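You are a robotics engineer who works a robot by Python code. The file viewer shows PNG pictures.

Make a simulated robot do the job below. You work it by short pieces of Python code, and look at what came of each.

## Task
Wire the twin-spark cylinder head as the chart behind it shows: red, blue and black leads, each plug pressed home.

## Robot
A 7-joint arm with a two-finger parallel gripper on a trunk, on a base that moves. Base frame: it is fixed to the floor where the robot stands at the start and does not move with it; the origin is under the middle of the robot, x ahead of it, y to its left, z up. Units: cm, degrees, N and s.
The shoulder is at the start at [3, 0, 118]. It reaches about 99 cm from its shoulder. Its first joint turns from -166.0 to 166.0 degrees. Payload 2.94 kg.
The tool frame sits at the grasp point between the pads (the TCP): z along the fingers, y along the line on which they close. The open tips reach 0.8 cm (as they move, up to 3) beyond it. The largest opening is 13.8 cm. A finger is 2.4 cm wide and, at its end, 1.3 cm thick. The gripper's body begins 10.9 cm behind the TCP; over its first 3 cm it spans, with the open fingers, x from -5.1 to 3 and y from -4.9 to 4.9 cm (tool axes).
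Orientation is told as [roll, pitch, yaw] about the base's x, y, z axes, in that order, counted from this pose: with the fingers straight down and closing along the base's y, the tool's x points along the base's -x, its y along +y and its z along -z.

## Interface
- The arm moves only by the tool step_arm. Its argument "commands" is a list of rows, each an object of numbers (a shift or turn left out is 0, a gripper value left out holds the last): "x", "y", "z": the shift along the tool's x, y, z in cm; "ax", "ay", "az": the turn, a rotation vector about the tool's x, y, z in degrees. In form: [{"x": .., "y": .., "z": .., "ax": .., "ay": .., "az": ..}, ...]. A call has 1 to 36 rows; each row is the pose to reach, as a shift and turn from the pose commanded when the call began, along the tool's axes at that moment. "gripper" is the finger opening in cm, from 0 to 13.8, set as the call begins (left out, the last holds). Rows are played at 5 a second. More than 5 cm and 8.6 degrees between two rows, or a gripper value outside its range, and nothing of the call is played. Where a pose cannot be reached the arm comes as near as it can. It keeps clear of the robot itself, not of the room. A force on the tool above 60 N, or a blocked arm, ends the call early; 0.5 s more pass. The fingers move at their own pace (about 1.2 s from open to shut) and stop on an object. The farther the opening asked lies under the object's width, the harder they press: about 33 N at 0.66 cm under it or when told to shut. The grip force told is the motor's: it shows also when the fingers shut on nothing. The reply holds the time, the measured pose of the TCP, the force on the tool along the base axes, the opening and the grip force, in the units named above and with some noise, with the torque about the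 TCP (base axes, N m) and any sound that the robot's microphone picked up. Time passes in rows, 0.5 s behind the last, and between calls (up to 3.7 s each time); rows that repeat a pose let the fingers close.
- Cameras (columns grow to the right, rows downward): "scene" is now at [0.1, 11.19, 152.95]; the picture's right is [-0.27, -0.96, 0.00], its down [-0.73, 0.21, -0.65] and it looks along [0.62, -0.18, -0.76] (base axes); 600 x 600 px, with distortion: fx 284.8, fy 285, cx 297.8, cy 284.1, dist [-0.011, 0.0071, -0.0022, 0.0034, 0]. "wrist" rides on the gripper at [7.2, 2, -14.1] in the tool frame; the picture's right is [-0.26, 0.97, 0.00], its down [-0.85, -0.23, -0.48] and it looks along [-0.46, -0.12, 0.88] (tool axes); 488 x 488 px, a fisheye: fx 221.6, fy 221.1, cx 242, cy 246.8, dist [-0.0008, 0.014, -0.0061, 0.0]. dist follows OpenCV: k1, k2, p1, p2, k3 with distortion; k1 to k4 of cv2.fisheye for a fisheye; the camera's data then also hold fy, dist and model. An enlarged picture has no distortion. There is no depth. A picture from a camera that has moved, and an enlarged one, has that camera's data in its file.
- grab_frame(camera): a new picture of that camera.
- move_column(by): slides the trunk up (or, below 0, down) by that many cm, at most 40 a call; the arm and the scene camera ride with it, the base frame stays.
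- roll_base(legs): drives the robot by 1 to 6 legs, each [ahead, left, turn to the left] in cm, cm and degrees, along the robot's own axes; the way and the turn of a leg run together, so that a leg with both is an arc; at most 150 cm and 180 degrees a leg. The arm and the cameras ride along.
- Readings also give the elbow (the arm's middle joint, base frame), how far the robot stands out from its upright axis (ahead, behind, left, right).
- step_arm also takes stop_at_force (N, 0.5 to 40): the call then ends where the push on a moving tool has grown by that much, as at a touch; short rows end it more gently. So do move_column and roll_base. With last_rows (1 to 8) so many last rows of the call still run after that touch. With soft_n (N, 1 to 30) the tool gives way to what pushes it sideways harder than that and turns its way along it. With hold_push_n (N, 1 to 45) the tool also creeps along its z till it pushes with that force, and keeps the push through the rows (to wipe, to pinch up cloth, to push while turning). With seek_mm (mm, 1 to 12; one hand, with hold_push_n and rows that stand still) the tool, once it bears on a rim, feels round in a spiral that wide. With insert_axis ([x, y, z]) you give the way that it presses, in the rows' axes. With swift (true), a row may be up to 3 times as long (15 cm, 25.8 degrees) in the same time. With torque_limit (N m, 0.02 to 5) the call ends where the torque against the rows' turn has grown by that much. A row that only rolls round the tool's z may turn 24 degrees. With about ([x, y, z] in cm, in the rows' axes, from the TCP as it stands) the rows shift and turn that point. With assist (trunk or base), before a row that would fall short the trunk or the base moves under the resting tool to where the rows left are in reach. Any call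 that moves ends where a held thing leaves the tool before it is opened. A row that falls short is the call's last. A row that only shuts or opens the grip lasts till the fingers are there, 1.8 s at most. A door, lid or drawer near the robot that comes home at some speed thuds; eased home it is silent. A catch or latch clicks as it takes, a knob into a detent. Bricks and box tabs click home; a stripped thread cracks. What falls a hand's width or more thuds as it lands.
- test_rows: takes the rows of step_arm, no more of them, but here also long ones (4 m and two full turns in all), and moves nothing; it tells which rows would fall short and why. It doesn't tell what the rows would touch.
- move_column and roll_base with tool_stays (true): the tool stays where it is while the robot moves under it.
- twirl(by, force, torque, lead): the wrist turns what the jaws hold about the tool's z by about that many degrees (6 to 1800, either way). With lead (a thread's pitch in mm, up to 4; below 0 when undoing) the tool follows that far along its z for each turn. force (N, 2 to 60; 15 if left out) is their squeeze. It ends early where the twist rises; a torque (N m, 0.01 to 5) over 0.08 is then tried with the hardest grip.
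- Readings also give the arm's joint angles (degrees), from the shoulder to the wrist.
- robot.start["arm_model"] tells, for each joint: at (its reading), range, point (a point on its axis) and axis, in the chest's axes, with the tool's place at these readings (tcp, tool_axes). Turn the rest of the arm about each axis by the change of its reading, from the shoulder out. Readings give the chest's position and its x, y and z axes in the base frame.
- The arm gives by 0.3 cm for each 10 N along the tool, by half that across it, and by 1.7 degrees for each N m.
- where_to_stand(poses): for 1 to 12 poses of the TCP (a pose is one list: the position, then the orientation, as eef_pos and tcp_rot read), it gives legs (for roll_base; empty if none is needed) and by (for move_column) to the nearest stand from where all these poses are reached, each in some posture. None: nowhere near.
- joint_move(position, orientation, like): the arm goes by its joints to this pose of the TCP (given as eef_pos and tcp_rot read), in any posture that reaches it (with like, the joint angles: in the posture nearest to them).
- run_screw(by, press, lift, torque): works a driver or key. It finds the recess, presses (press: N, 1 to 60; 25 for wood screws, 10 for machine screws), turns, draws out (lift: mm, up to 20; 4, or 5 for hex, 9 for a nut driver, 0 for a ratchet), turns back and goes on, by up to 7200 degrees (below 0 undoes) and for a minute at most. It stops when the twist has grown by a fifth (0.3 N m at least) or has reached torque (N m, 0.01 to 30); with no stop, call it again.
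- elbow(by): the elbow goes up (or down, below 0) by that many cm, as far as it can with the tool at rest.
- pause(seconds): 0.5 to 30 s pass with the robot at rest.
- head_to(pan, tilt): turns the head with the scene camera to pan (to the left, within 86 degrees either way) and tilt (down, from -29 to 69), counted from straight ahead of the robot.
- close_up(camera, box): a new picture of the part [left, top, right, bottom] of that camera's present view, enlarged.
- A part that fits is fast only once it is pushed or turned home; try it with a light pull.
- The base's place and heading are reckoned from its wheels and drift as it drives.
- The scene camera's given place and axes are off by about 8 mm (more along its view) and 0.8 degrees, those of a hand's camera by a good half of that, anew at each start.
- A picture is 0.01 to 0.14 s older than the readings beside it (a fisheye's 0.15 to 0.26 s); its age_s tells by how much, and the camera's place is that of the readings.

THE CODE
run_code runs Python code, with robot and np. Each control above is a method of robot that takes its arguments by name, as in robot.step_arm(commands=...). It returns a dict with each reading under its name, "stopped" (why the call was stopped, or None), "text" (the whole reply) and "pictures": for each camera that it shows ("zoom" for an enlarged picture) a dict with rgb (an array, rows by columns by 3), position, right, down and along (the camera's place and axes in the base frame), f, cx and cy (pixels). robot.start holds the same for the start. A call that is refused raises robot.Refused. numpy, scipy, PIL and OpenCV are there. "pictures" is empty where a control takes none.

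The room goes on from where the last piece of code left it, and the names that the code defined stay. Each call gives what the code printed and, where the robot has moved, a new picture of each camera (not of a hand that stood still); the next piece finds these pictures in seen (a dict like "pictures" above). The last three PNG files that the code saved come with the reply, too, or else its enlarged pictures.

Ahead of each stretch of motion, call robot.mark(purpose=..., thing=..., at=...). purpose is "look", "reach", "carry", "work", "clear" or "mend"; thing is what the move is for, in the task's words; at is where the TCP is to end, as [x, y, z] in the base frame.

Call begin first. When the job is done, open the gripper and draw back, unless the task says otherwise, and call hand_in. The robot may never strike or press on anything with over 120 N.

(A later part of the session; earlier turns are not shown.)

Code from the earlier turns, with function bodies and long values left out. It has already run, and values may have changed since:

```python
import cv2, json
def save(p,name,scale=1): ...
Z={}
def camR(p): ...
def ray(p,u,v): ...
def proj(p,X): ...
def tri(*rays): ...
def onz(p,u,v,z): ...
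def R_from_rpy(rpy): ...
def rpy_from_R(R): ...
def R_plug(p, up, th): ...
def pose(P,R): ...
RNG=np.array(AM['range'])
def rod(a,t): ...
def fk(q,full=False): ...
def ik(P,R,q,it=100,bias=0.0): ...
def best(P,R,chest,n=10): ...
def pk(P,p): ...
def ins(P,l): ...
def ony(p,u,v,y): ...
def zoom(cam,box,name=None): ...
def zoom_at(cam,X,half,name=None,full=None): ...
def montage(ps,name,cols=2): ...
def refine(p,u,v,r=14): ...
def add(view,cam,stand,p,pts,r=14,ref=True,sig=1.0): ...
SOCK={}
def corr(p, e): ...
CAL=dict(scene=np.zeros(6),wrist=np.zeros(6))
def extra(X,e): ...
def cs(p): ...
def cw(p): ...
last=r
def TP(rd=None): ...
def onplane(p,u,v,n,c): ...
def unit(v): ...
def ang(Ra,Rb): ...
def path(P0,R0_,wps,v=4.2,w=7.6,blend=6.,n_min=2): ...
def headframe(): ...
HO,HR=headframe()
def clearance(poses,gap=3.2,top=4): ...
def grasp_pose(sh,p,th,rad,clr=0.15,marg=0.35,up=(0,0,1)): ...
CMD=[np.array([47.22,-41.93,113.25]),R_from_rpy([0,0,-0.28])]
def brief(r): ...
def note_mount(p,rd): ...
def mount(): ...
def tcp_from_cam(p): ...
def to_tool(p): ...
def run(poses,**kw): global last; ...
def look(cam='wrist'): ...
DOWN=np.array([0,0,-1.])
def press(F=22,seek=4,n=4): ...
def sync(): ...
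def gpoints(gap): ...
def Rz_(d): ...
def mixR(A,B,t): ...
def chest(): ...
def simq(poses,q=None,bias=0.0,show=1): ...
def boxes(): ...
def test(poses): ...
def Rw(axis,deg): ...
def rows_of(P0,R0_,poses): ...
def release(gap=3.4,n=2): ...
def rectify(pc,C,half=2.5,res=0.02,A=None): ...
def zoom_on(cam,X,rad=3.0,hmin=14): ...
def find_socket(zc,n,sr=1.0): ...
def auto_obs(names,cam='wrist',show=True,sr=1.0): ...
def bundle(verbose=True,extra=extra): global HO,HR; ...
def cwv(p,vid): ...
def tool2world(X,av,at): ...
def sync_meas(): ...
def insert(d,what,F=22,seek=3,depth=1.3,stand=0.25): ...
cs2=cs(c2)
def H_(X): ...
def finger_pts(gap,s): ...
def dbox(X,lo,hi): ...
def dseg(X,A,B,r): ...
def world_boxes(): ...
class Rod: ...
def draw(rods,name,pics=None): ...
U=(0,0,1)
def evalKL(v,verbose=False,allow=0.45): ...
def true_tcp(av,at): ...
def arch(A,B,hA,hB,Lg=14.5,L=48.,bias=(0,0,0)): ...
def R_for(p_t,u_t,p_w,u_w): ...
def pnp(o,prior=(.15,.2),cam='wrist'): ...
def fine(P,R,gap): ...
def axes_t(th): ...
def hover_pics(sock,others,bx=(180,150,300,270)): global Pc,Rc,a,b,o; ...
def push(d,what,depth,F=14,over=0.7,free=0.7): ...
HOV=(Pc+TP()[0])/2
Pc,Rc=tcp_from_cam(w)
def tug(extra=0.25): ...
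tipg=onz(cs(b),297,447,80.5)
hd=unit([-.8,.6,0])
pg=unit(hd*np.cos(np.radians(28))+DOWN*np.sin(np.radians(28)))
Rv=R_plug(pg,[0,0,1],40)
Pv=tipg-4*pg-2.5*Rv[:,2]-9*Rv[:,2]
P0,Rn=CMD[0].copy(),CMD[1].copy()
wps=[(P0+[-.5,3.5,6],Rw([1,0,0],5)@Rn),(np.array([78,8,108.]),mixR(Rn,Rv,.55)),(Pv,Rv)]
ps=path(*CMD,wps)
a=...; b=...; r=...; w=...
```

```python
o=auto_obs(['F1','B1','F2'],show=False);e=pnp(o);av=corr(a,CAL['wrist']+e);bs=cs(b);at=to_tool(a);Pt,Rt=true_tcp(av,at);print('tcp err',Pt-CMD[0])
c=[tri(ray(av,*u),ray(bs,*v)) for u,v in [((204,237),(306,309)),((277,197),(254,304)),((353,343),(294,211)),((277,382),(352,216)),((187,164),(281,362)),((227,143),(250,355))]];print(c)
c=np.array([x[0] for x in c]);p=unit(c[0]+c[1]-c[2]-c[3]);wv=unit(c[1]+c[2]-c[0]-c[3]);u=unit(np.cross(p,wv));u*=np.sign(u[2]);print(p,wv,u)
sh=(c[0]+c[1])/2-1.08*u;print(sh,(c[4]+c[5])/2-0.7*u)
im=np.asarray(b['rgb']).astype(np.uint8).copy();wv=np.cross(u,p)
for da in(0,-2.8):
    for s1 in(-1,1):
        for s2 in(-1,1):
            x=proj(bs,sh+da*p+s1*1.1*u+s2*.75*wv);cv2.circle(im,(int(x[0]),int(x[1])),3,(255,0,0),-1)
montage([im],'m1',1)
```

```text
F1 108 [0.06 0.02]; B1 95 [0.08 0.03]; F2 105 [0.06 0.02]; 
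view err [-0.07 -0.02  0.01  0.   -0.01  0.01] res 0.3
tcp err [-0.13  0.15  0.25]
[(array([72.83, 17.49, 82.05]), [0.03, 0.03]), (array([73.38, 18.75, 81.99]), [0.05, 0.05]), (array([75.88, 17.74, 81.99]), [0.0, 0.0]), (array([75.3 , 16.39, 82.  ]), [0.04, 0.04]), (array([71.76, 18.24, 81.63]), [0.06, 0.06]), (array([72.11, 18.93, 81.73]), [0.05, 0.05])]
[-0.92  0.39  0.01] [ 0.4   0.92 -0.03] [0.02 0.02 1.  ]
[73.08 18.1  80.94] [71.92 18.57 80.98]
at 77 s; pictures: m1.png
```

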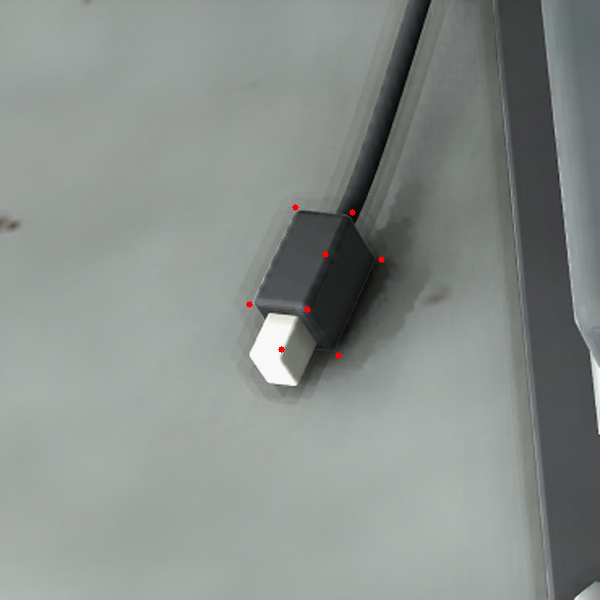

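```python
th=55;pg=unit([p[0],p[1],0]);shg=np.array([sh[0],sh[1],81.08])
Pg,Rg,s_t=grasp_pose(shg,pg,th,1.08,clr=0.22,marg=0.3);print(Pg,clearance([(Pg,Rg)],3.0))
off=np.array([-0.13,0.12,0.2])*0.7
ps=path(*CMD,[(Pg-off-4.5*Rg[:,2]+[0,0,1],Rg),(Pg-off+[0,0,1.2],Rg)],v=2.8);print(len(ps),clearance(ps,3.0));qs=simq(ps,show=3)
Ri=R_plug(DOWN,-HR[:,0],th);Pi=SOCK['M1']-Ri@s_t;print(clearance([(Pi,Ri)],3))
if test(ps+[(Pg,Rg),(Pg+[0,0,18],mixR(Rg,Ri,.3)),(np.array([64,-15,105.]),mixR(Rg,Ri,.8)),(Pi+[0,0,6],Ri),(Pi,Ri)]):
    robot.mark(purpose='reach',thing='second black lead, other plug',at=[float(x) for x in Pg])
    r=run(ps,gripper=3.0)
    r=run([(Pg-off+[0,0,h],Rg) for h in(.7,.3,0)],stop_at_force=4)
    w=look();Pc,Rc=tcp_from_cam(w);print(Pc-Pg,rpy_from_R(Rc))
    look('scene');a=zoom('wrist',[190,180,300,290]);b=zoom_on('scene',shg,5);montage([a,b],'m1')
```

```text
[75.82 16.94 83.32] [((0.2, 0), ('finger', 'table')), ((0.8, 0), ('finger', 'plate')), ((1.6, 0), ('body', 'head')), ((2.1, 0), ('body', 'coilL'))]
7 [((0.9, 6), ('finger', 'plate')), ((1.3, 0), ('finger', 'head')), ((1.3, 6), ('finger', 'table')), ((1.8, 4), ('finger', 'block'))]
0 [79. 14. 92.] [-30.  63. -19.  59.  37.  78.  40.] 0.0 elbow [ 57.   1. 132.]
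3 [78. 16. 88.] [-25.  81. -14.  33.  37.  94.  37.] 0.0 elbow [ 60.  -1. 120.]
6 [76. 17. 84.] [-27.  81. -13.  38.  37.  90.  35.] 0.0 elbow [ 60.   0. 120.]
[((0.3, 0), ('finger', 'module')), ((2.6, 0), ('finger', 'block')), ((3.1, 0), ('finger', 'head')), ((5.4, 0), ('finger', 'studs'))]
TEST: would fall short: row 10, 11, 12 (row 10: joint 4 at its end (1 is at the shoulder); short by 4.5 cm and 6.0 degrees; another posture of the arm reaches the last pose; with assist the robot looks for a place from which the rows are in reach)
at 77 s; pictures: scene, wrist
```

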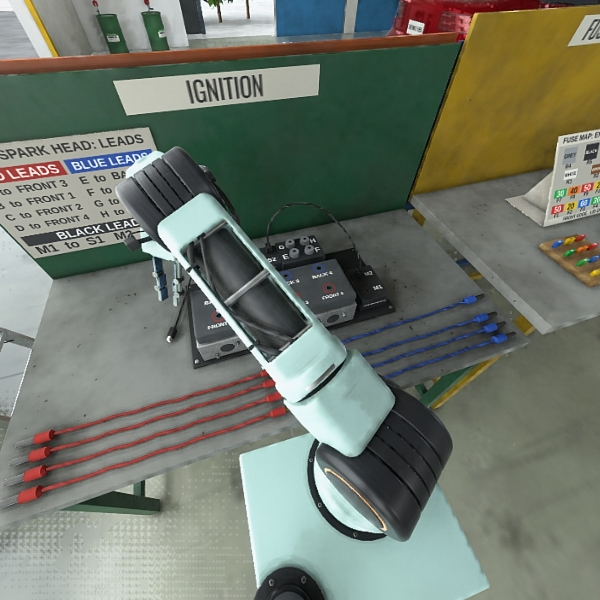

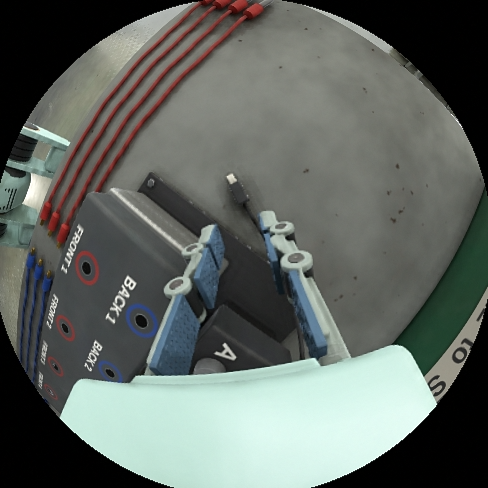

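```python
def carryM1(P0,R0_,Ph,Ri):
    return path(P0,R0_,[(P0+[-1,1,16],mixR(R0_,Ri,.12)),(np.array([70,0,106.]),mixR(R0_,Ri,.38)),(np.array([70,-27,104.]),mixR(R0_,Ri,.72)),(Ph+[0,-1,6],Ri),(Ph,Ri)],v=3.9)
pc_=carryM1(Pg,Rg,Pi+[0,0,3.3],Ri);print(len(pc_),clearance(pc_[2:],1.5));qs=simq(ps+pc_,show=4)
if test(ps+[(Pg,Rg)]+pc_[::2]+[(Pi,Ri)]):
    robot.mark(purpose='reach',thing='second black lead, other plug',at=[float(x) for x in Pg])
    r=run(ps,gripper=3.0)
    r=run([(Pg-off+[0,0,h],Rg) for h in(.7,.3,0)],stop_at_force=4)
    w=look();Pc,Rc=tcp_from_cam(w);print(Pc-Pg,rpy_from_R(Rc))
    look('scene');a=zoom('wrist',[190,180,300,290]);b=zoom_on('scene',shg,5);montage([a,b],'m1')
```

```text
24 [((3.6, 21), ('finger', 'module')), ((3.9, 21), ('finger', 'head')), ((4.2, 21), ('finger', 'block')), ((7.1, 21), ('finger', 'studs'))]
0 [79. 14. 92.] [-30.  63. -19.  59.  37.  78.  40.] 0.0 elbow [ 57.   1. 132.]
4 [77. 16. 86.] [-26.  82. -14.  34.  37.  93.  36.] 0.0 elbow [ 60.  -0. 120.]
8 [76. 17. 88.] [-30.  73. -14.  48.  36.  86.  33.] 0.0 elbow [ 58.   1. 125.]
12 [ 74.  14. 101.] [-37.  48. -20.  74.  30.  77.  29.] 0.0 elbow [ 51.   1. 140.]
16 [ 70.   0. 105.] [-40.  22. -28. 107.  18.  54.  17.] 0.0 elbow [ 40.  -6. 150.]
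20 [ 70. -15. 105.] [-30.   9. -34. 128.  16.  29.  -6.] 0.0 elbow [ 35. -13. 153.]
24 [ 69. -30. 103.] [  10.   11.  -21.  139.   92.   22. -112.] 0.0 elbow [ 36. -18. 153.]
28 [ 68. -41.  96.] [  30.   39.  -27.  136.  119.   65. -162.] 0.0 elbow [ 48. -29. 144.]
30 [ 68. -40.  92.] [  31.   45.  -25.  136.  123.   68. -166.] 0.0 elbow [ 50. -31. 141.]
TEST: every row is in reach
t 78.9 P [75.88, 17.09, 84.5] rpy [0.2, 34.9, -23.1] F [0.3, 0.4, -1.1] gap 3.0 0.0 q [-27.  80. -13.  40.  36.  89.  35.] err [-0.03  0.24  0.12] 0.29 chest [24.05, -15.22, 117.96]
  > joints allow a turn about the tool's z of: [140.0, -220.0]
t 79.9 P [75.98, 16.99, 83.46] rpy [0.2, 34.9, -23.1] F [0.1, 0.4, 0.0] gap 3.0 0.1 q [-27.  82. -13.  38.  36.  89.  35.] err [0.07 0.14 0.28] 0.29 chest [24.05, -15.21, 117.96]
  > joints allow a turn about the tool's z of: [140.0, -220.0]
[0.09 0.1  0.11] [  0.23  34.83 -22.96]
at 80 s; pictures: scene, wrist, m1.png
```

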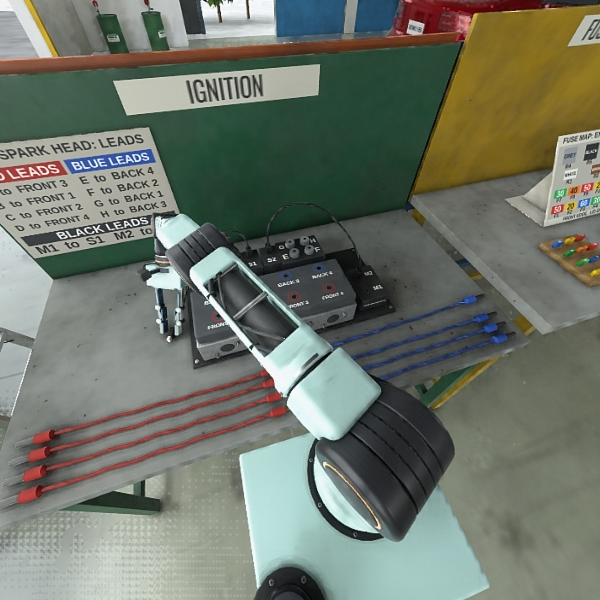

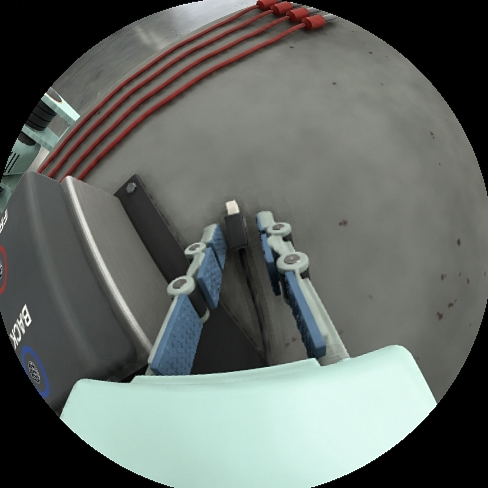

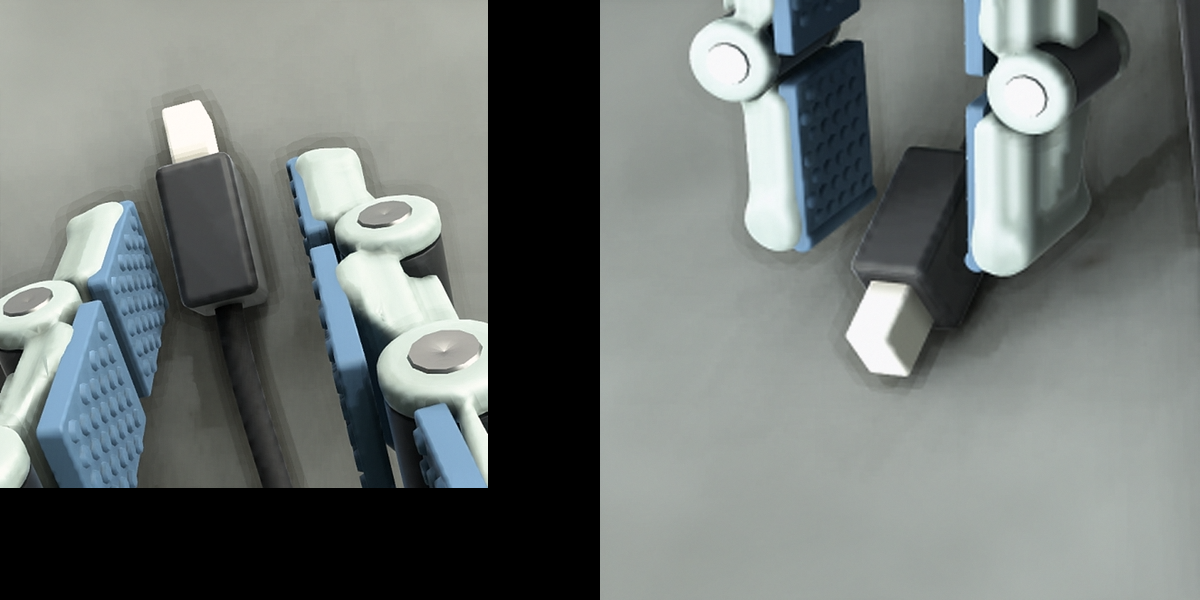

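```python
r=run([(CMD[0]+[0,0,-.12]+0.08*pg,Rg)]*3,gripper=0.0)
w=look();Pc,Rc=tcp_from_cam(w);print(Pc-Pg,rpy_from_R(Rc))
look('scene');a=zoom('wrist',[195,185,295,285]);b=zoom_on('scene',shg,5);montage([a,b],'m1')
def margin(qs): 
    q=np.array(qs);return np.minimum(q-RNG[:,0],RNG[:,1]-q).min(0).round(),np.abs(np.diff(q,axis=0)).max().round()
def carryM1(P0,R0_,Ph,Ri,roll=0,mx=.72):
    return path(P0,R0_,[(P0+[-1,1,16],mixR(R0_,Ri,.12)),(np.array([71,0,106.]),Rw([1,0,0],roll*.5)@mixR(R0_,Ri,.42)),(np.array([71,-27,104.]),Rw([1,0,0],roll)@mixR(R0_,Ri,mx)),(Ph+[0,-1,6],Ri),(Ph,Ri)],v=3.9)
for roll in(0,-15,-25,-35):
    qs=simq(carryM1(CMD[0],Rg,Pi+[0,0,3.3],Ri,roll),show=0);print(roll,margin(qs),qs[-1].round())
```

```text
t 80.6 P [75.82, 16.98, 83.25] rpy [0.2, 34.8, -22.4] F [-0.3, 1.1, 0.4] gap 1.52 32.1 q [-27.  82. -13.  38.  36.  89.  35.] err [-0.02  0.1   0.19] 0.55 chest [24.05, -15.21, 117.96]
  > mean force: [0.18, -0.08, -0.15]
  > joints allow a turn about the tool's z of: [140.0, -220.0]
[-0.02  0.24  0.08] [  0.25  34.74 -22.59]
0 (array([124.,  39., 115.,   7.,  41.,  27.,   4.]), np.float64(37.0)) [  33.   44.  -22.  136.  123.   66. -168.]
-15 (array([ 93.,  39., 103.,   4., 102.,  27., 138.]), np.float64(48.0)) [ 69.  43.  15. 136. -57. -45.  -4.]
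-25 (array([107.,  39.,  80.,   2., 104.,  27., 136.]), np.float64(20.0)) [ 12.  55. -45. 136. -53. -82.  24.]
-35 (array([ 96.,  39.,  66.,   1., 107.,  27., 120.]), np.float64(20.0)) [  6.  61. -51. 136. -50. -88.  29.]
at 81 s; pictures: scene, wrist, m1.png
```

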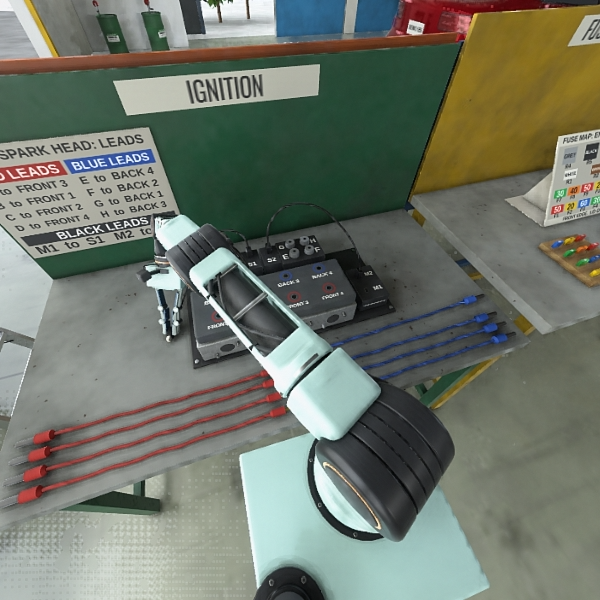

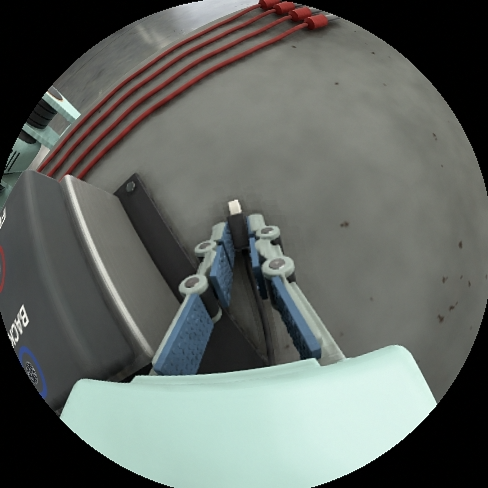

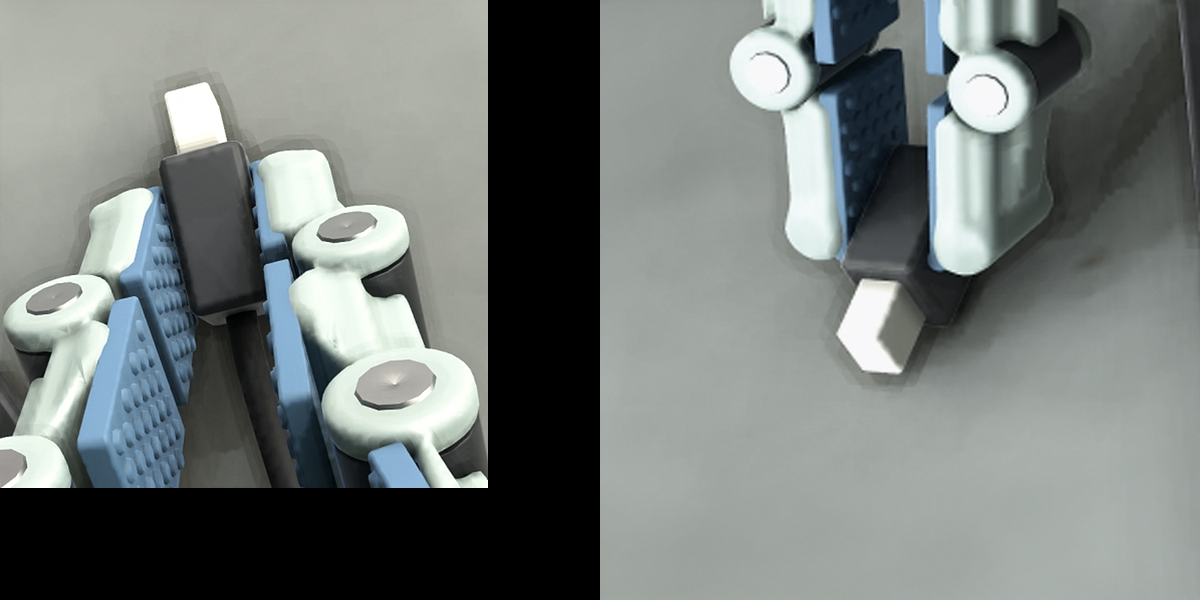

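```python
av=cw(a);bs=cs(b);at=to_tool(a);Pt,Rt=true_tcp(av,at)
c=[tri(ray(av,*u),ray(bs,*v)) for u,v in [((160,158),(307,273)),((241,140),(241,266)),((165,93),(274,340)),((208,81),(237,334))]];print(c)
c=np.array([x[0] for x in c]);pa,ua=axes_t(55.2)
s_t=Rt.T@((c[0]+c[1])/2-Pt)-1.05*ua;tip_t=Rt.T@((c[2]+c[3])/2-Pt)-0.69*ua;print(s_t@pa,s_t@ua,s_t[1],tip_t@pa,tip_t@ua,tip_t[1]);u0=(s_t@ua+tip_t@ua)/2
p_t=pa;Ri=R_for(p_t,ua,DOWN,-HR[:,0]);Ph=SOCK['M1']+[0,0,2]-Ri@tip_t
def carryM1(P0,R0_,Ph,Ri,roll=-24,mx=.64):
    return path(P0,R0_,[(P0+[-1,1,16],mixR(R0_,Ri,.12)),(np.array([72,0,106.]),Rw([1,0,0],roll*.5)@mixR(R0_,Ri,.4)),(np.array([73,-27,104.]),Rw([1,0,0],roll)@mixR(R0_,Ri,mx)),(Ph+[0.5,-1,6],Ri),(Ph,Ri)],v=3.7,w=6.5)
ps=carryM1(*CMD,Ph,Ri);qs=simq(ps,show=0);print(len(ps),margin(qs),qs[-1].round(),clearance(ps[2:],1.5))
print('span',max(np.linalg.norm(P+R@(s_t-2.7*pa)-SOCK['S1']-[0,0,2.7]) for P,R in ps))
if test(ps):
    robot.mark(purpose='carry',thing='black lead plug to M1',at=[float(x) for x in SOCK['M1']-Ri@s_t])
    r=run(ps)
    if not r['stopped']:hover_pics('M1',['F4'])
```

```text
[(array([72.92, 17.72, 82.1 ]), [0.05, 0.05]), (array([73.49, 18.97, 82.  ]), [0.09, 0.09]), (array([71.89, 18.44, 81.71]), [0.05, 0.05]), (array([72.2 , 19.13, 81.72]), [0.09, 0.09])]
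2.851387974343146 -2.405968525732113 0.06250313812672374 4.089897438612849 -2.3794347222982144 0.01879978043514716
27 (array([115.,  39.,  98.,   6., 101.,  27., 138.]), np.float64(23.0)) [ 38.  44. -18. 136. -57. -64.  10.] [((3.4, 24), ('finger', 'module')), ((3.9, 24), ('finger', 'head')), ((4.2, 24), ('finger', 'block')), ((6.9, 0), ('body', 'head'))]
span 36.624914504283616
TEST: every row is in reach
t 86.6 P [67.39, -40.4, 92.06] rpy [0.5, -55.2, 1.5] F [-0.1, 0.0, 0.0] gap 1.52 32.4 q [ 34.  45. -22. 136. -58. -66.  12.] err [-0.11  0.02 -0.03] 0.4 chest [24.04, -15.21, 117.94]
  > joints allow a turn about the tool's z of: [340.0, -230.0]
[0.02 0.14 0.02] 0.31
M1 38 [0.06 0.13]; F4 38 [0.07 0.12];
at 87 s; pictures: scene, wrist, obs.png, m1.png
```

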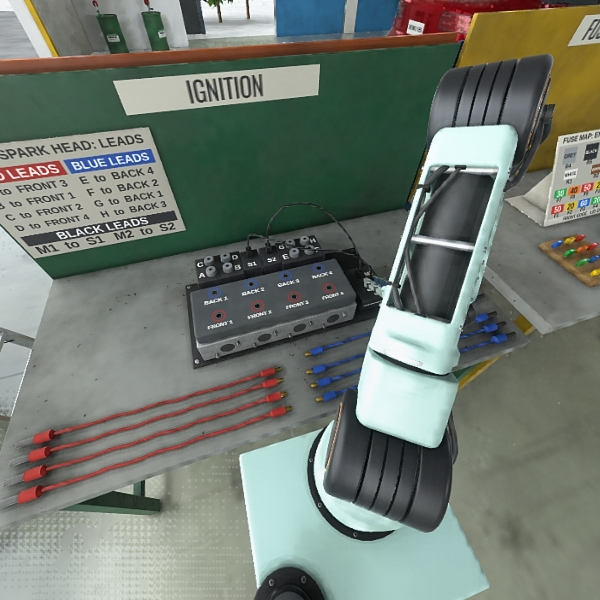

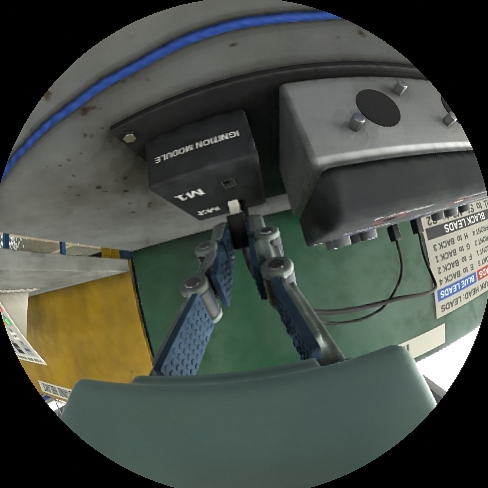

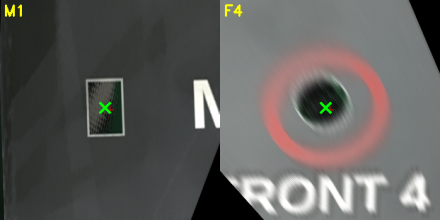

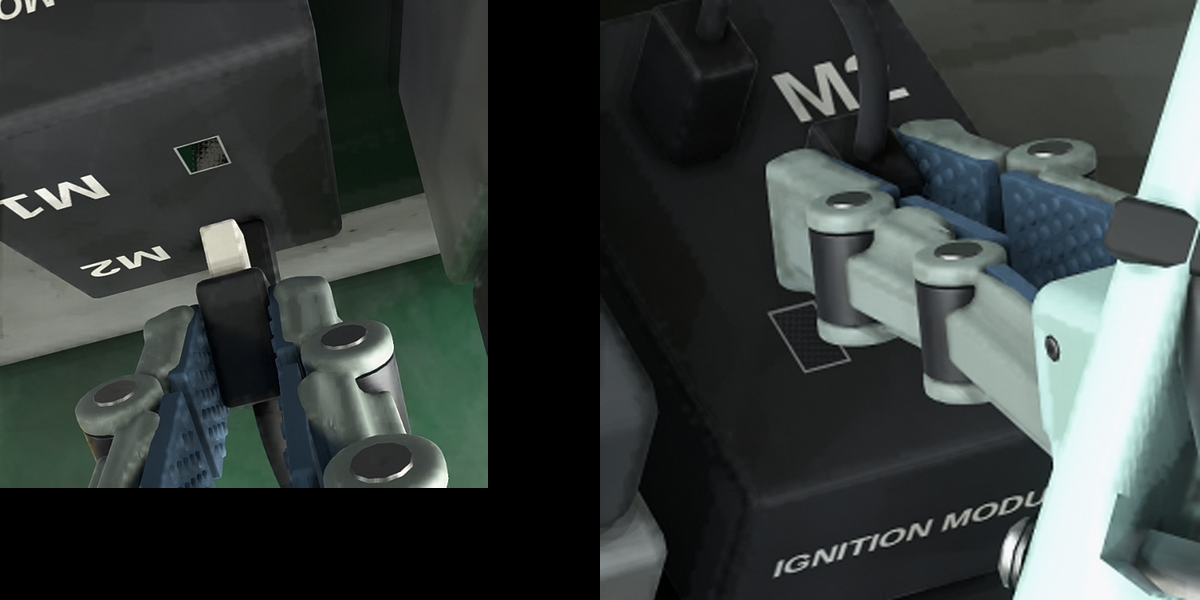

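```python
e=pnp(o);av=corr(a,CAL['wrist']+e);at=to_tool(a)
kb=np.array([onplane(at,*uv,ua,u0+0.69) for uv in[(200,227),(236,219)]]);print(np.c_[kb@pa,kb[:,1]])
tipw=tool2world(kb.mean(0)-.69*ua,av,at);d=SOCK['M1']-tipw;print(d)
HOV=(Pc+TP()[0])/2
r=push(d,'black lead plug into M1',1.2,F=24,over=0.9)
look('scene');a=zoom('wrist',[190,170,290,270]);b=zoom_at('scene',SOCK['M1']+[0,0,2],16);montage([a,b],'m1')
```

```text
view err [-0.11  0.02 -0.05 -0.01 -0.04 -0.02] res 0.3
[[ 4.21 -0.34]
 [ 4.17  0.47]]
[ 0.03 -0.09 -1.93]
t 89.3 P [67.56, -40.54, 90.04] rpy [0.5, -56.1, 1.4] F [-1.1, 0.4, 3.0] gap 1.52 32.4 q [ 35.  49. -21. 134. -56. -70.  10.] err [ 0.03 -0.03  0.45] 0.96 chest [24.14, -15.28, 118.01]
  > joints allow a turn about the tool's z of: [340.0, -230.0]
  > stopped in row 11: the force on the tool changed by as much as was asked; the commanded pose now lies on the row's line, as far along as the tool got
  STOPPED stopped in row 11: the force on the tool changed by as much as was asked; the commanded pose now lies on the row's line, as far along as the tool got
in by 0.08 of 1.2 torque [0.0, 0.02, 0.0]
at 89 s; pictures: scene, wrist, m1.png
```

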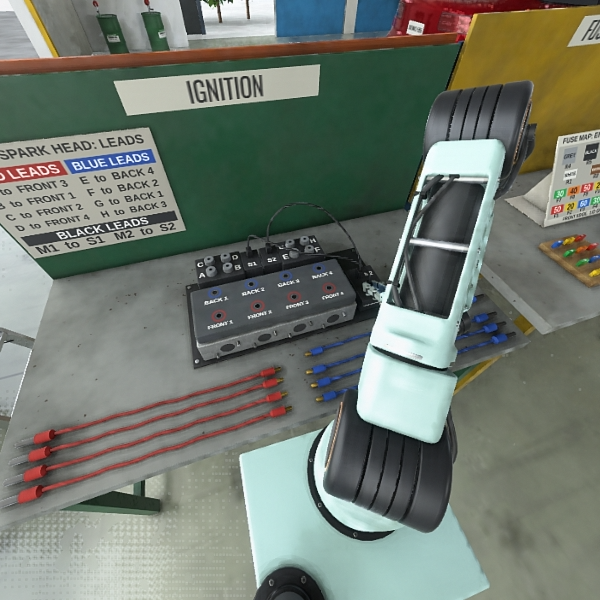

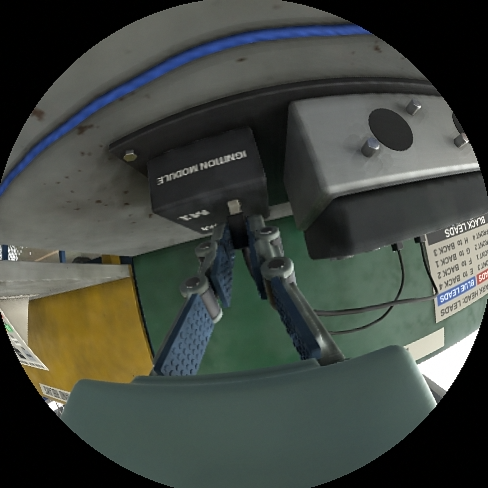

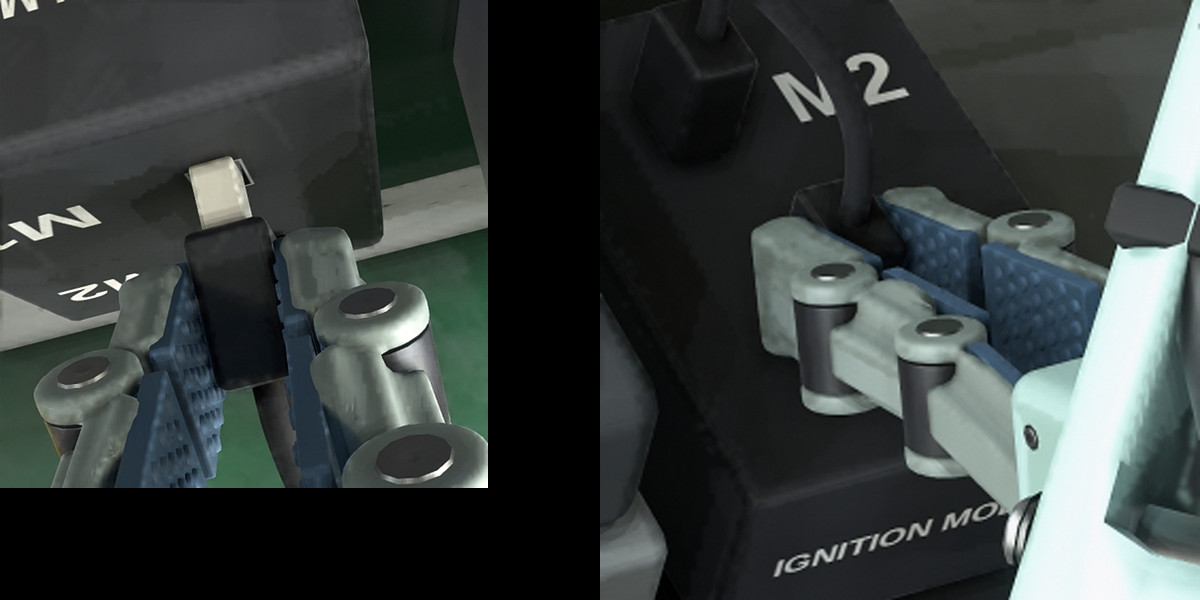

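```python
a2=zoom('wrist',[218,190,254,226]);save(a2,'a.png');aw=cw(a);z=SOCK['M1'][2]
print([onz(aw,*uv,z) for uv in[(190,166),(232,155),(184,173),(243,157),(254,182)]])
at=to_tool(a);k=np.array([onplane(at,*uv,ua,u0+1.05) for uv in[(185,237),(268,217),(288,378),(218,389)]]);print(np.c_[k@pa,k[:,1]])
kb=np.array([onplane(at,*uv,ua,u0+0.69) for uv in[(190,166),(232,155)]]);print(np.c_[kb@pa,kb[:,1]])
```

```text
[array([ 69.09, -40.57,  86.  ]), array([ 69.08, -39.8 ,  86.  ]), array([ 69.37, -40.73,  86.  ]), array([ 69.34, -39.64,  86.  ]), array([ 70.93, -39.63,  86.  ])]
[[ 2.87 -0.61]
 [ 2.84  0.87]
 [ 0.06  0.59]
 [ 0.16 -0.61]]
[[ 4.21 -0.31]
 [ 4.2   0.46]]
at 89 s; pictures: a.png
```

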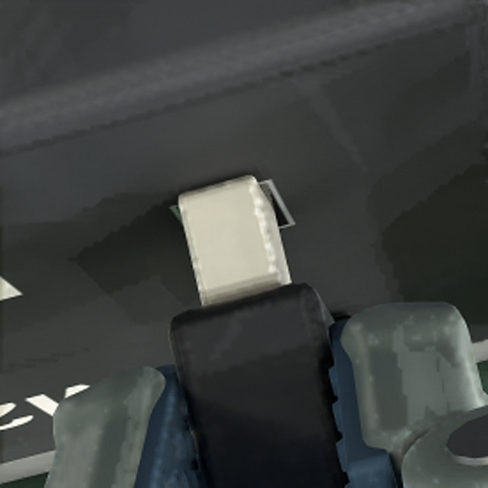

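```python
P0,R=CMD[0].copy(),CMD[1].copy();M=P0+[0.4,0.02,0.5]
robot.mark(purpose='mend',thing='black lead plug into M1',at=[float(x) for x in M-[0,0,1.3]])
r=run([(P0+[0.05,0,.55],R),(M+[0,0,.15],R)]+[(M-[0,0,z],R) for z in np.arange(0,2.05,0.18)],stop_at_force=20)
w=look();Pc,Rc=tcp_from_cam(w);print('in by',HOV[2]+d[2]-(Pc[2]+r['eef_pos'][2])/2)
a=zoom('wrist',[200,180,280,260]);save(a,'a.png')
```

```text
t 92.5 P [67.83, -40.59, 89.46] rpy [0.3, -56.6, 1.5] F [-4.3, 0.2, 17.6] gap 1.52 32.4 q [ 35.  51. -20. 133. -54. -70.   9.] err [-0.1  -0.1   1.35] 1.42 chest [23.86, -15.14, 117.99]
  > joints allow a turn about the tool's z of: [340.0, -240.0]
in by 0.7940795794343103
at 92 s; pictures: scene, wrist, a.png
```

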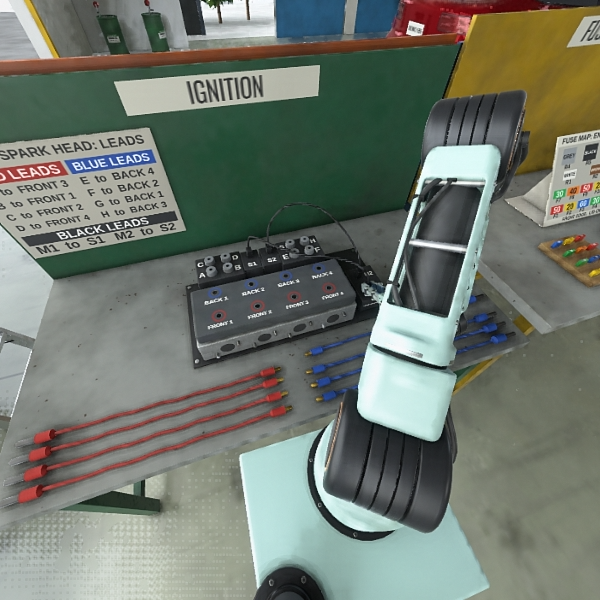

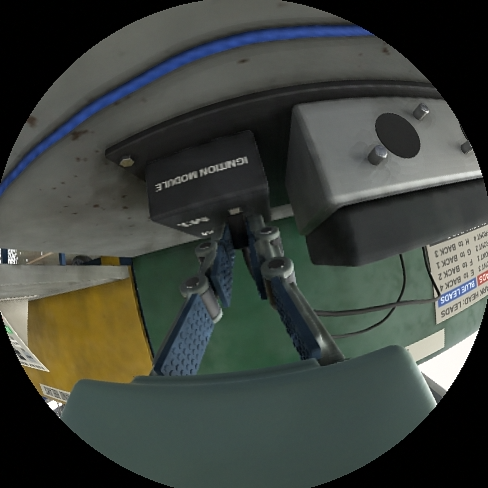

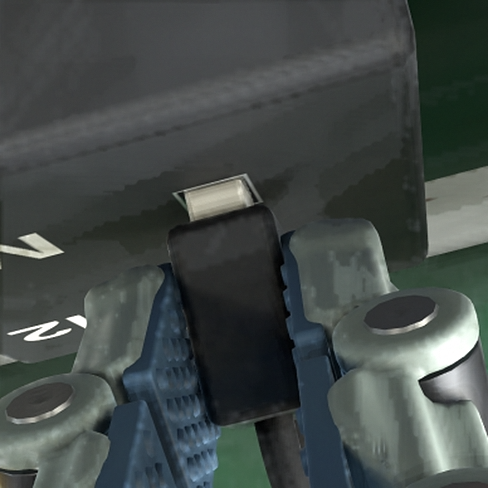

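```python
P0,R=CMD[0].copy(),CMD[1].copy()
robot.mark(purpose='work',thing='black lead plug into M1',at=[67.8,-40.55,89.0])
r=run([(P0+[-0.15*z,0,-z],R) for z in(.2,.4,.55,.7,.7)],stop_at_force=14)
w=look();Pc,Rc=tcp_from_cam(w);print('in by',HOV[2]+d[2]-(Pc[2]+r['eef_pos'][2])/2)
a=zoom('wrist',[200,180,280,260]);save(a,'a.png')
```

```text
t 93.7 P [67.8, -40.6, 89.01] rpy [0.3, -57.2, 1.6] F [-3.1, -2.0, 21.9] gap 1.52 33.1 q [ 35.  52. -20. 132. -54. -72.   8.] err [-0.02 -0.11  1.6 ] 2.02 chest [23.84, -15.13, 117.99]
  > joints allow a turn about the tool's z of: [340.0, -240.0]
  > heard: snap
in by 1.2095140418575596
at 94 s; pictures: scene, wrist, a.png
```

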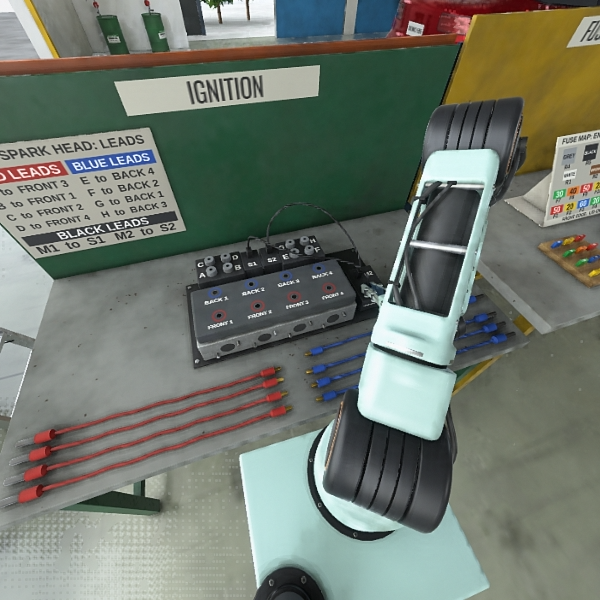

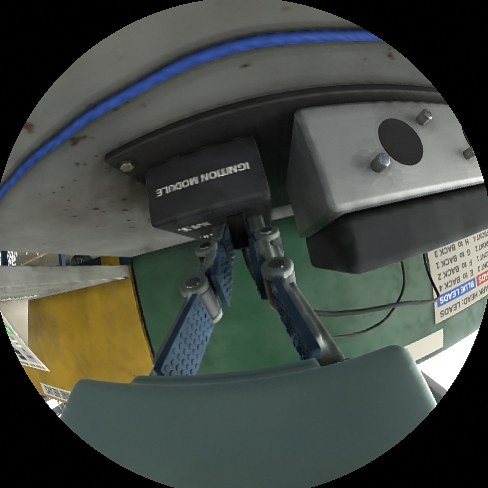

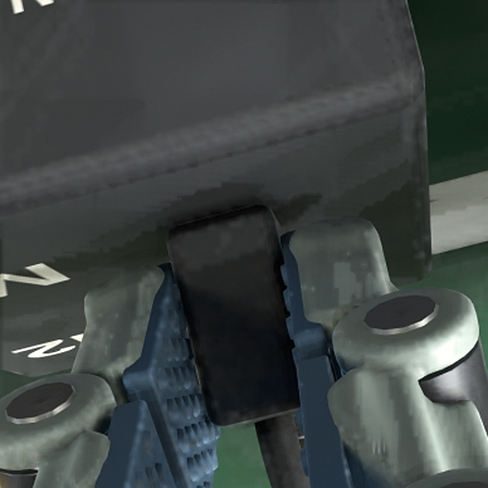

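```python
r=tug(0.08)
look('scene');b=zoom('scene',[295,335,355,395]);c2=zoom('scene',[235,185,395,345]);montage([b,c2],'m1');Z['arch_s']=c2
a=zoom('wrist',[300,200,470,370]);save(a,'a.png')
```

```text
t 94.5 P [67.99, -40.57, 89.15] rpy [0.2, -54.6, 1.5] F [1.9, -2.2, -10.0] gap 1.52 32.8 q [ 34.  50. -20. 133. -54. -68.  10.] err [ 0.17 -0.08  0.12] 0.61 chest [24.21, -15.17, 118.13]
  > mean force: [0.92, -2.42, -10.31]
  > joints allow a turn about the tool's z of: [340.0, -240.0]
rose 0.2
at 95 s; pictures: scene, wrist, m1.png, a.png
```

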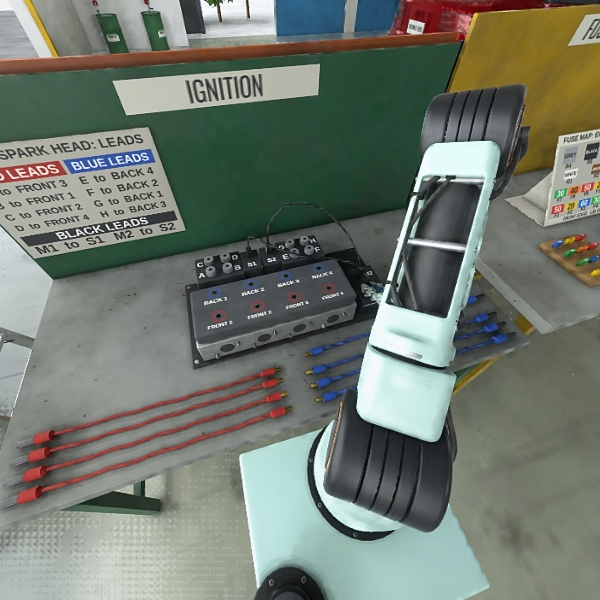

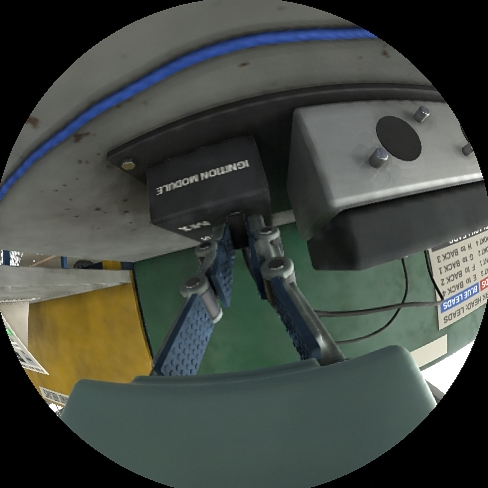

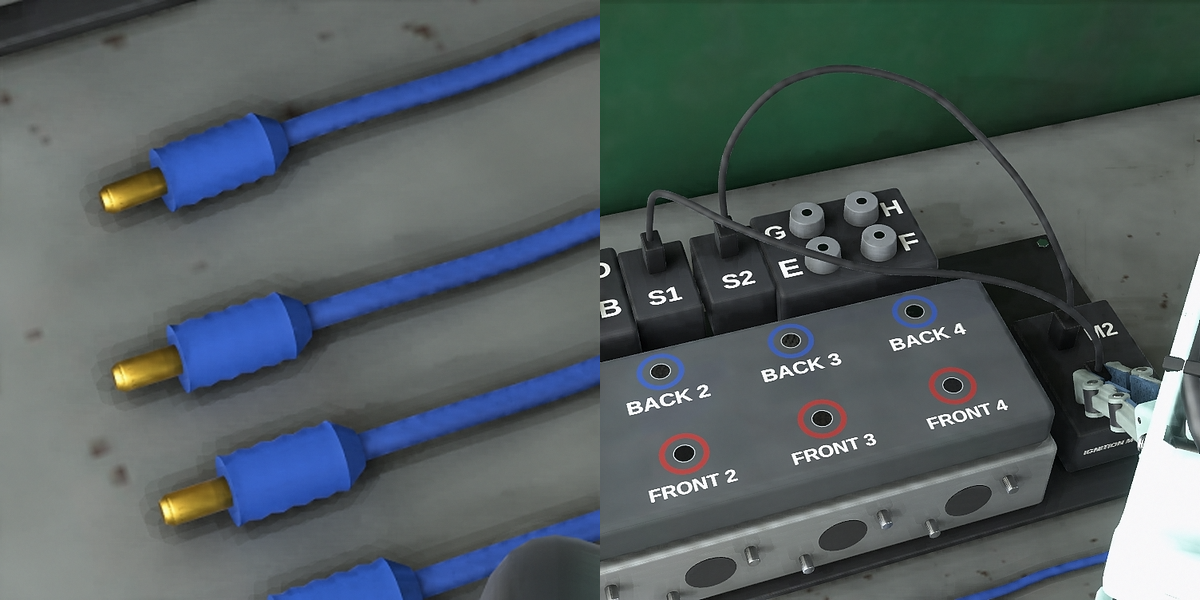

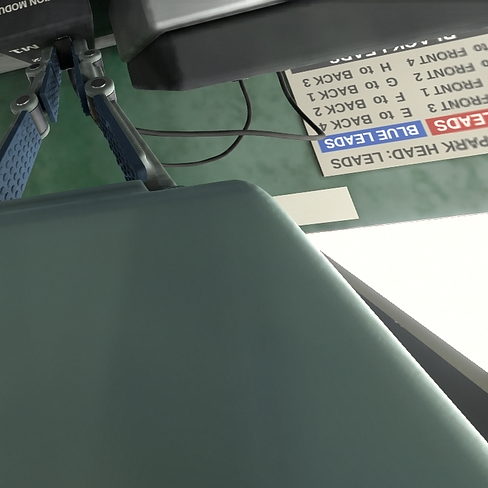

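```python
def tug(pull=3.5):
    Fz=last['wrist_force'][2];P0=CMD[0].copy();P1=P0+[0,0,(Fz+pull)/19.];z0=last['eef_pos'][2]
    r=run([(P0+(P1-P0)*.6,CMD[1])]+[(P1,CMD[1])]*3);print('rose',round(r['eef_pos'][2]-z0,2));return r
def curve3d(p1,c1,p2,c2):
    c1=np.array(c1,float);D=np.concatenate([np.linspace(c1[i],c1[i+1],25) for i in range(len(c1)-1)]);R1=[ray(p1,*x) for x in D];out=[]
    for uv in c2:
        r2=ray(p2,*uv);t=[tri(r1,r2) for r1 in R1];ds=np.array([abs((r2[0]-r1[0])@unit(np.cross(r1[1],r2[1]))) for r1 in R1])
        ks=[k for k in range(1,len(ds)-1) if ds[k]<=ds[k-1] and ds[k]<=ds[k+1] and ds[k]<0.4];out.append([t[k][0].round(1).tolist() for k in ks[:3]])
    return out
sa=cs(c2);wa=cw(a)
for x in curve3d(sa,[(52,235),(52,200),(62,193),(90,203),(130,224),(180,246),(230,262),(290,271),(350,274),(410,283),(460,302),(490,325),(499,360)],wa,[(290,100),(310,122),(300,137),(250,133),(200,134),(140,133)]):print(x)
print()
for x in curve3d(sa,[(124,220),(124,160),(145,110),(190,76),(240,68),(300,82),(360,120),(410,175),(450,240),(470,305)],wa,[(249,110),(240,140),(215,160),(185,164),(160,163)]):print(x)
```

```text
[[87.2, -9.3, 99.4], [87.2, -9.3, 99.4]]
[[84.6, -10.0, 102.1], [84.1, -10.5, 102.0], [83.1, -11.6, 101.8]]
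[[77.0, -18.2, 100.9]]
[[75.5, -23.8, 99.1], [75.2, -24.2, 99.0]]
[[74.9, -28.8, 98.0], [74.7, -28.9, 98.0]]
[[72.8, -35.1, 96.2]]

[[87.8, -15.0, 99.8]]
[[88.9, -17.1, 104.4], [89.0, -17.1, 104.5]]
[[89.2, -21.6, 106.8]]
[[88.5, -26.6, 106.3]]
[[86.2, -31.0, 104.6]]
at 95 s; pictures: none, as the robot has not moved
```

```python
bs=cs(b)
for n,pts in dict(b1=[(101,200),(163,180),(262,148),(287,133)],b2=[(113,379),(180,359),(286,325),(312,316)],b3=[(160,513),(229,491),(338,454),(363,444)]).items():print(n,[onz(bs,*uv,81.0) for uv in pts])
print('dia',np.linalg.norm(onz(bs,222,307,81)-onz(bs,245,376,81)),'pin',np.linalg.norm(onz(bs,143,355,81)-onz(bs,153,383,81)))
ims=[rectify(cs(Z['s1_d']),[52.3,-7,81],4,0.02)[0],rectify(cs2,[51,47,81.1],5,0.025)[0],rectify(bs,[52.3,-18.5,81],4,0.02)[0]];montage(ims,'m1',3)
BL=[[(57.5,-22.5,81),(58.6,-40,80.4),(60,-70,81),(60.3,-74,81)],[(52.5,-21.3,81),(53,-40,80.4),(53.7,-69,81),(53.8,-73,81)],[(48.8,-21.4,81),(49.3,-40,80.4),(50,-69,81),(50,-73,81)],[(45.1,-21.5,81),(45.6,-40,80.4),(46.3,-69,81),(46.3,-73,81)]]
out=[]
for pts,n,col in zip(BL,'HGFE',((255,0,0),(0,160,0),(0,0,255),(200,120,0))):
    T_=SOCK[n]+[0,0,3.6];p0=np.array(pts[0])
    for Lg,mp in((13,80),(14.5,40)):
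        rd=Rod(pts,Lg,mp,.6,1.1,5).follow([(p0+[0,0,14],(0,-1,.2)),(np.array([70,T_[1],108]),(0,-.5,.85)),(T_+[-1,0,6],U),(T_,U)],1.5);print(n,rd.plug());out.append((np.r_[[rd.x0],rd.X],col))
draw(out,'sim')
```

```text
b1 [array([ 57.25, -17.12,  81.  ]), array([ 57.34, -18.93,  81.  ]), array([ 57.48, -21.87,  81.  ]), array([ 57.72, -22.69,  81.  ])]
b2 [array([ 52.32, -15.89,  81.  ]), array([ 52.34, -17.75,  81.  ]), array([ 52.44, -20.75,  81.  ]), array([ 52.49, -21.5 ,  81.  ])]
b3 [array([ 48.63, -15.97,  81.  ]), array([ 48.66, -17.84,  81.  ]), array([ 48.78, -20.85,  81.  ]), array([ 48.85, -21.56,  81.  ])]
dia 1.97432310271525 pin 0.7999880694948686
H (array([ 65.4, -59.5,  80.6]), array([-0.57, -0.81, -0.12]))
H (array([ 65.9, -58.2,  81.2]), array([-0.48, -0.82, -0.32]))
G (array([ 62.1, -52.7,  81.1]), array([-0.59, -0.69, -0.42]))
G (array([ 63.1, -51.6,  81.7]), array([-0.56, -0.66, -0.5 ]))
F (array([ 57.9, -57.2,  80.6]), array([-0.65, -0.74, -0.15]))
F (array([ 58.8, -56.2,  81.2]), array([-0.57, -0.75, -0.32]))
E (array([ 56.7, -51.5,  80.6]), array([-0.67, -0.73, -0.15]))
E (array([ 57.8, -50.7,  81.2]), array([-0.6 , -0.73, -0.32]))
at 95 s; pictures: m1.png, sim.png
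```

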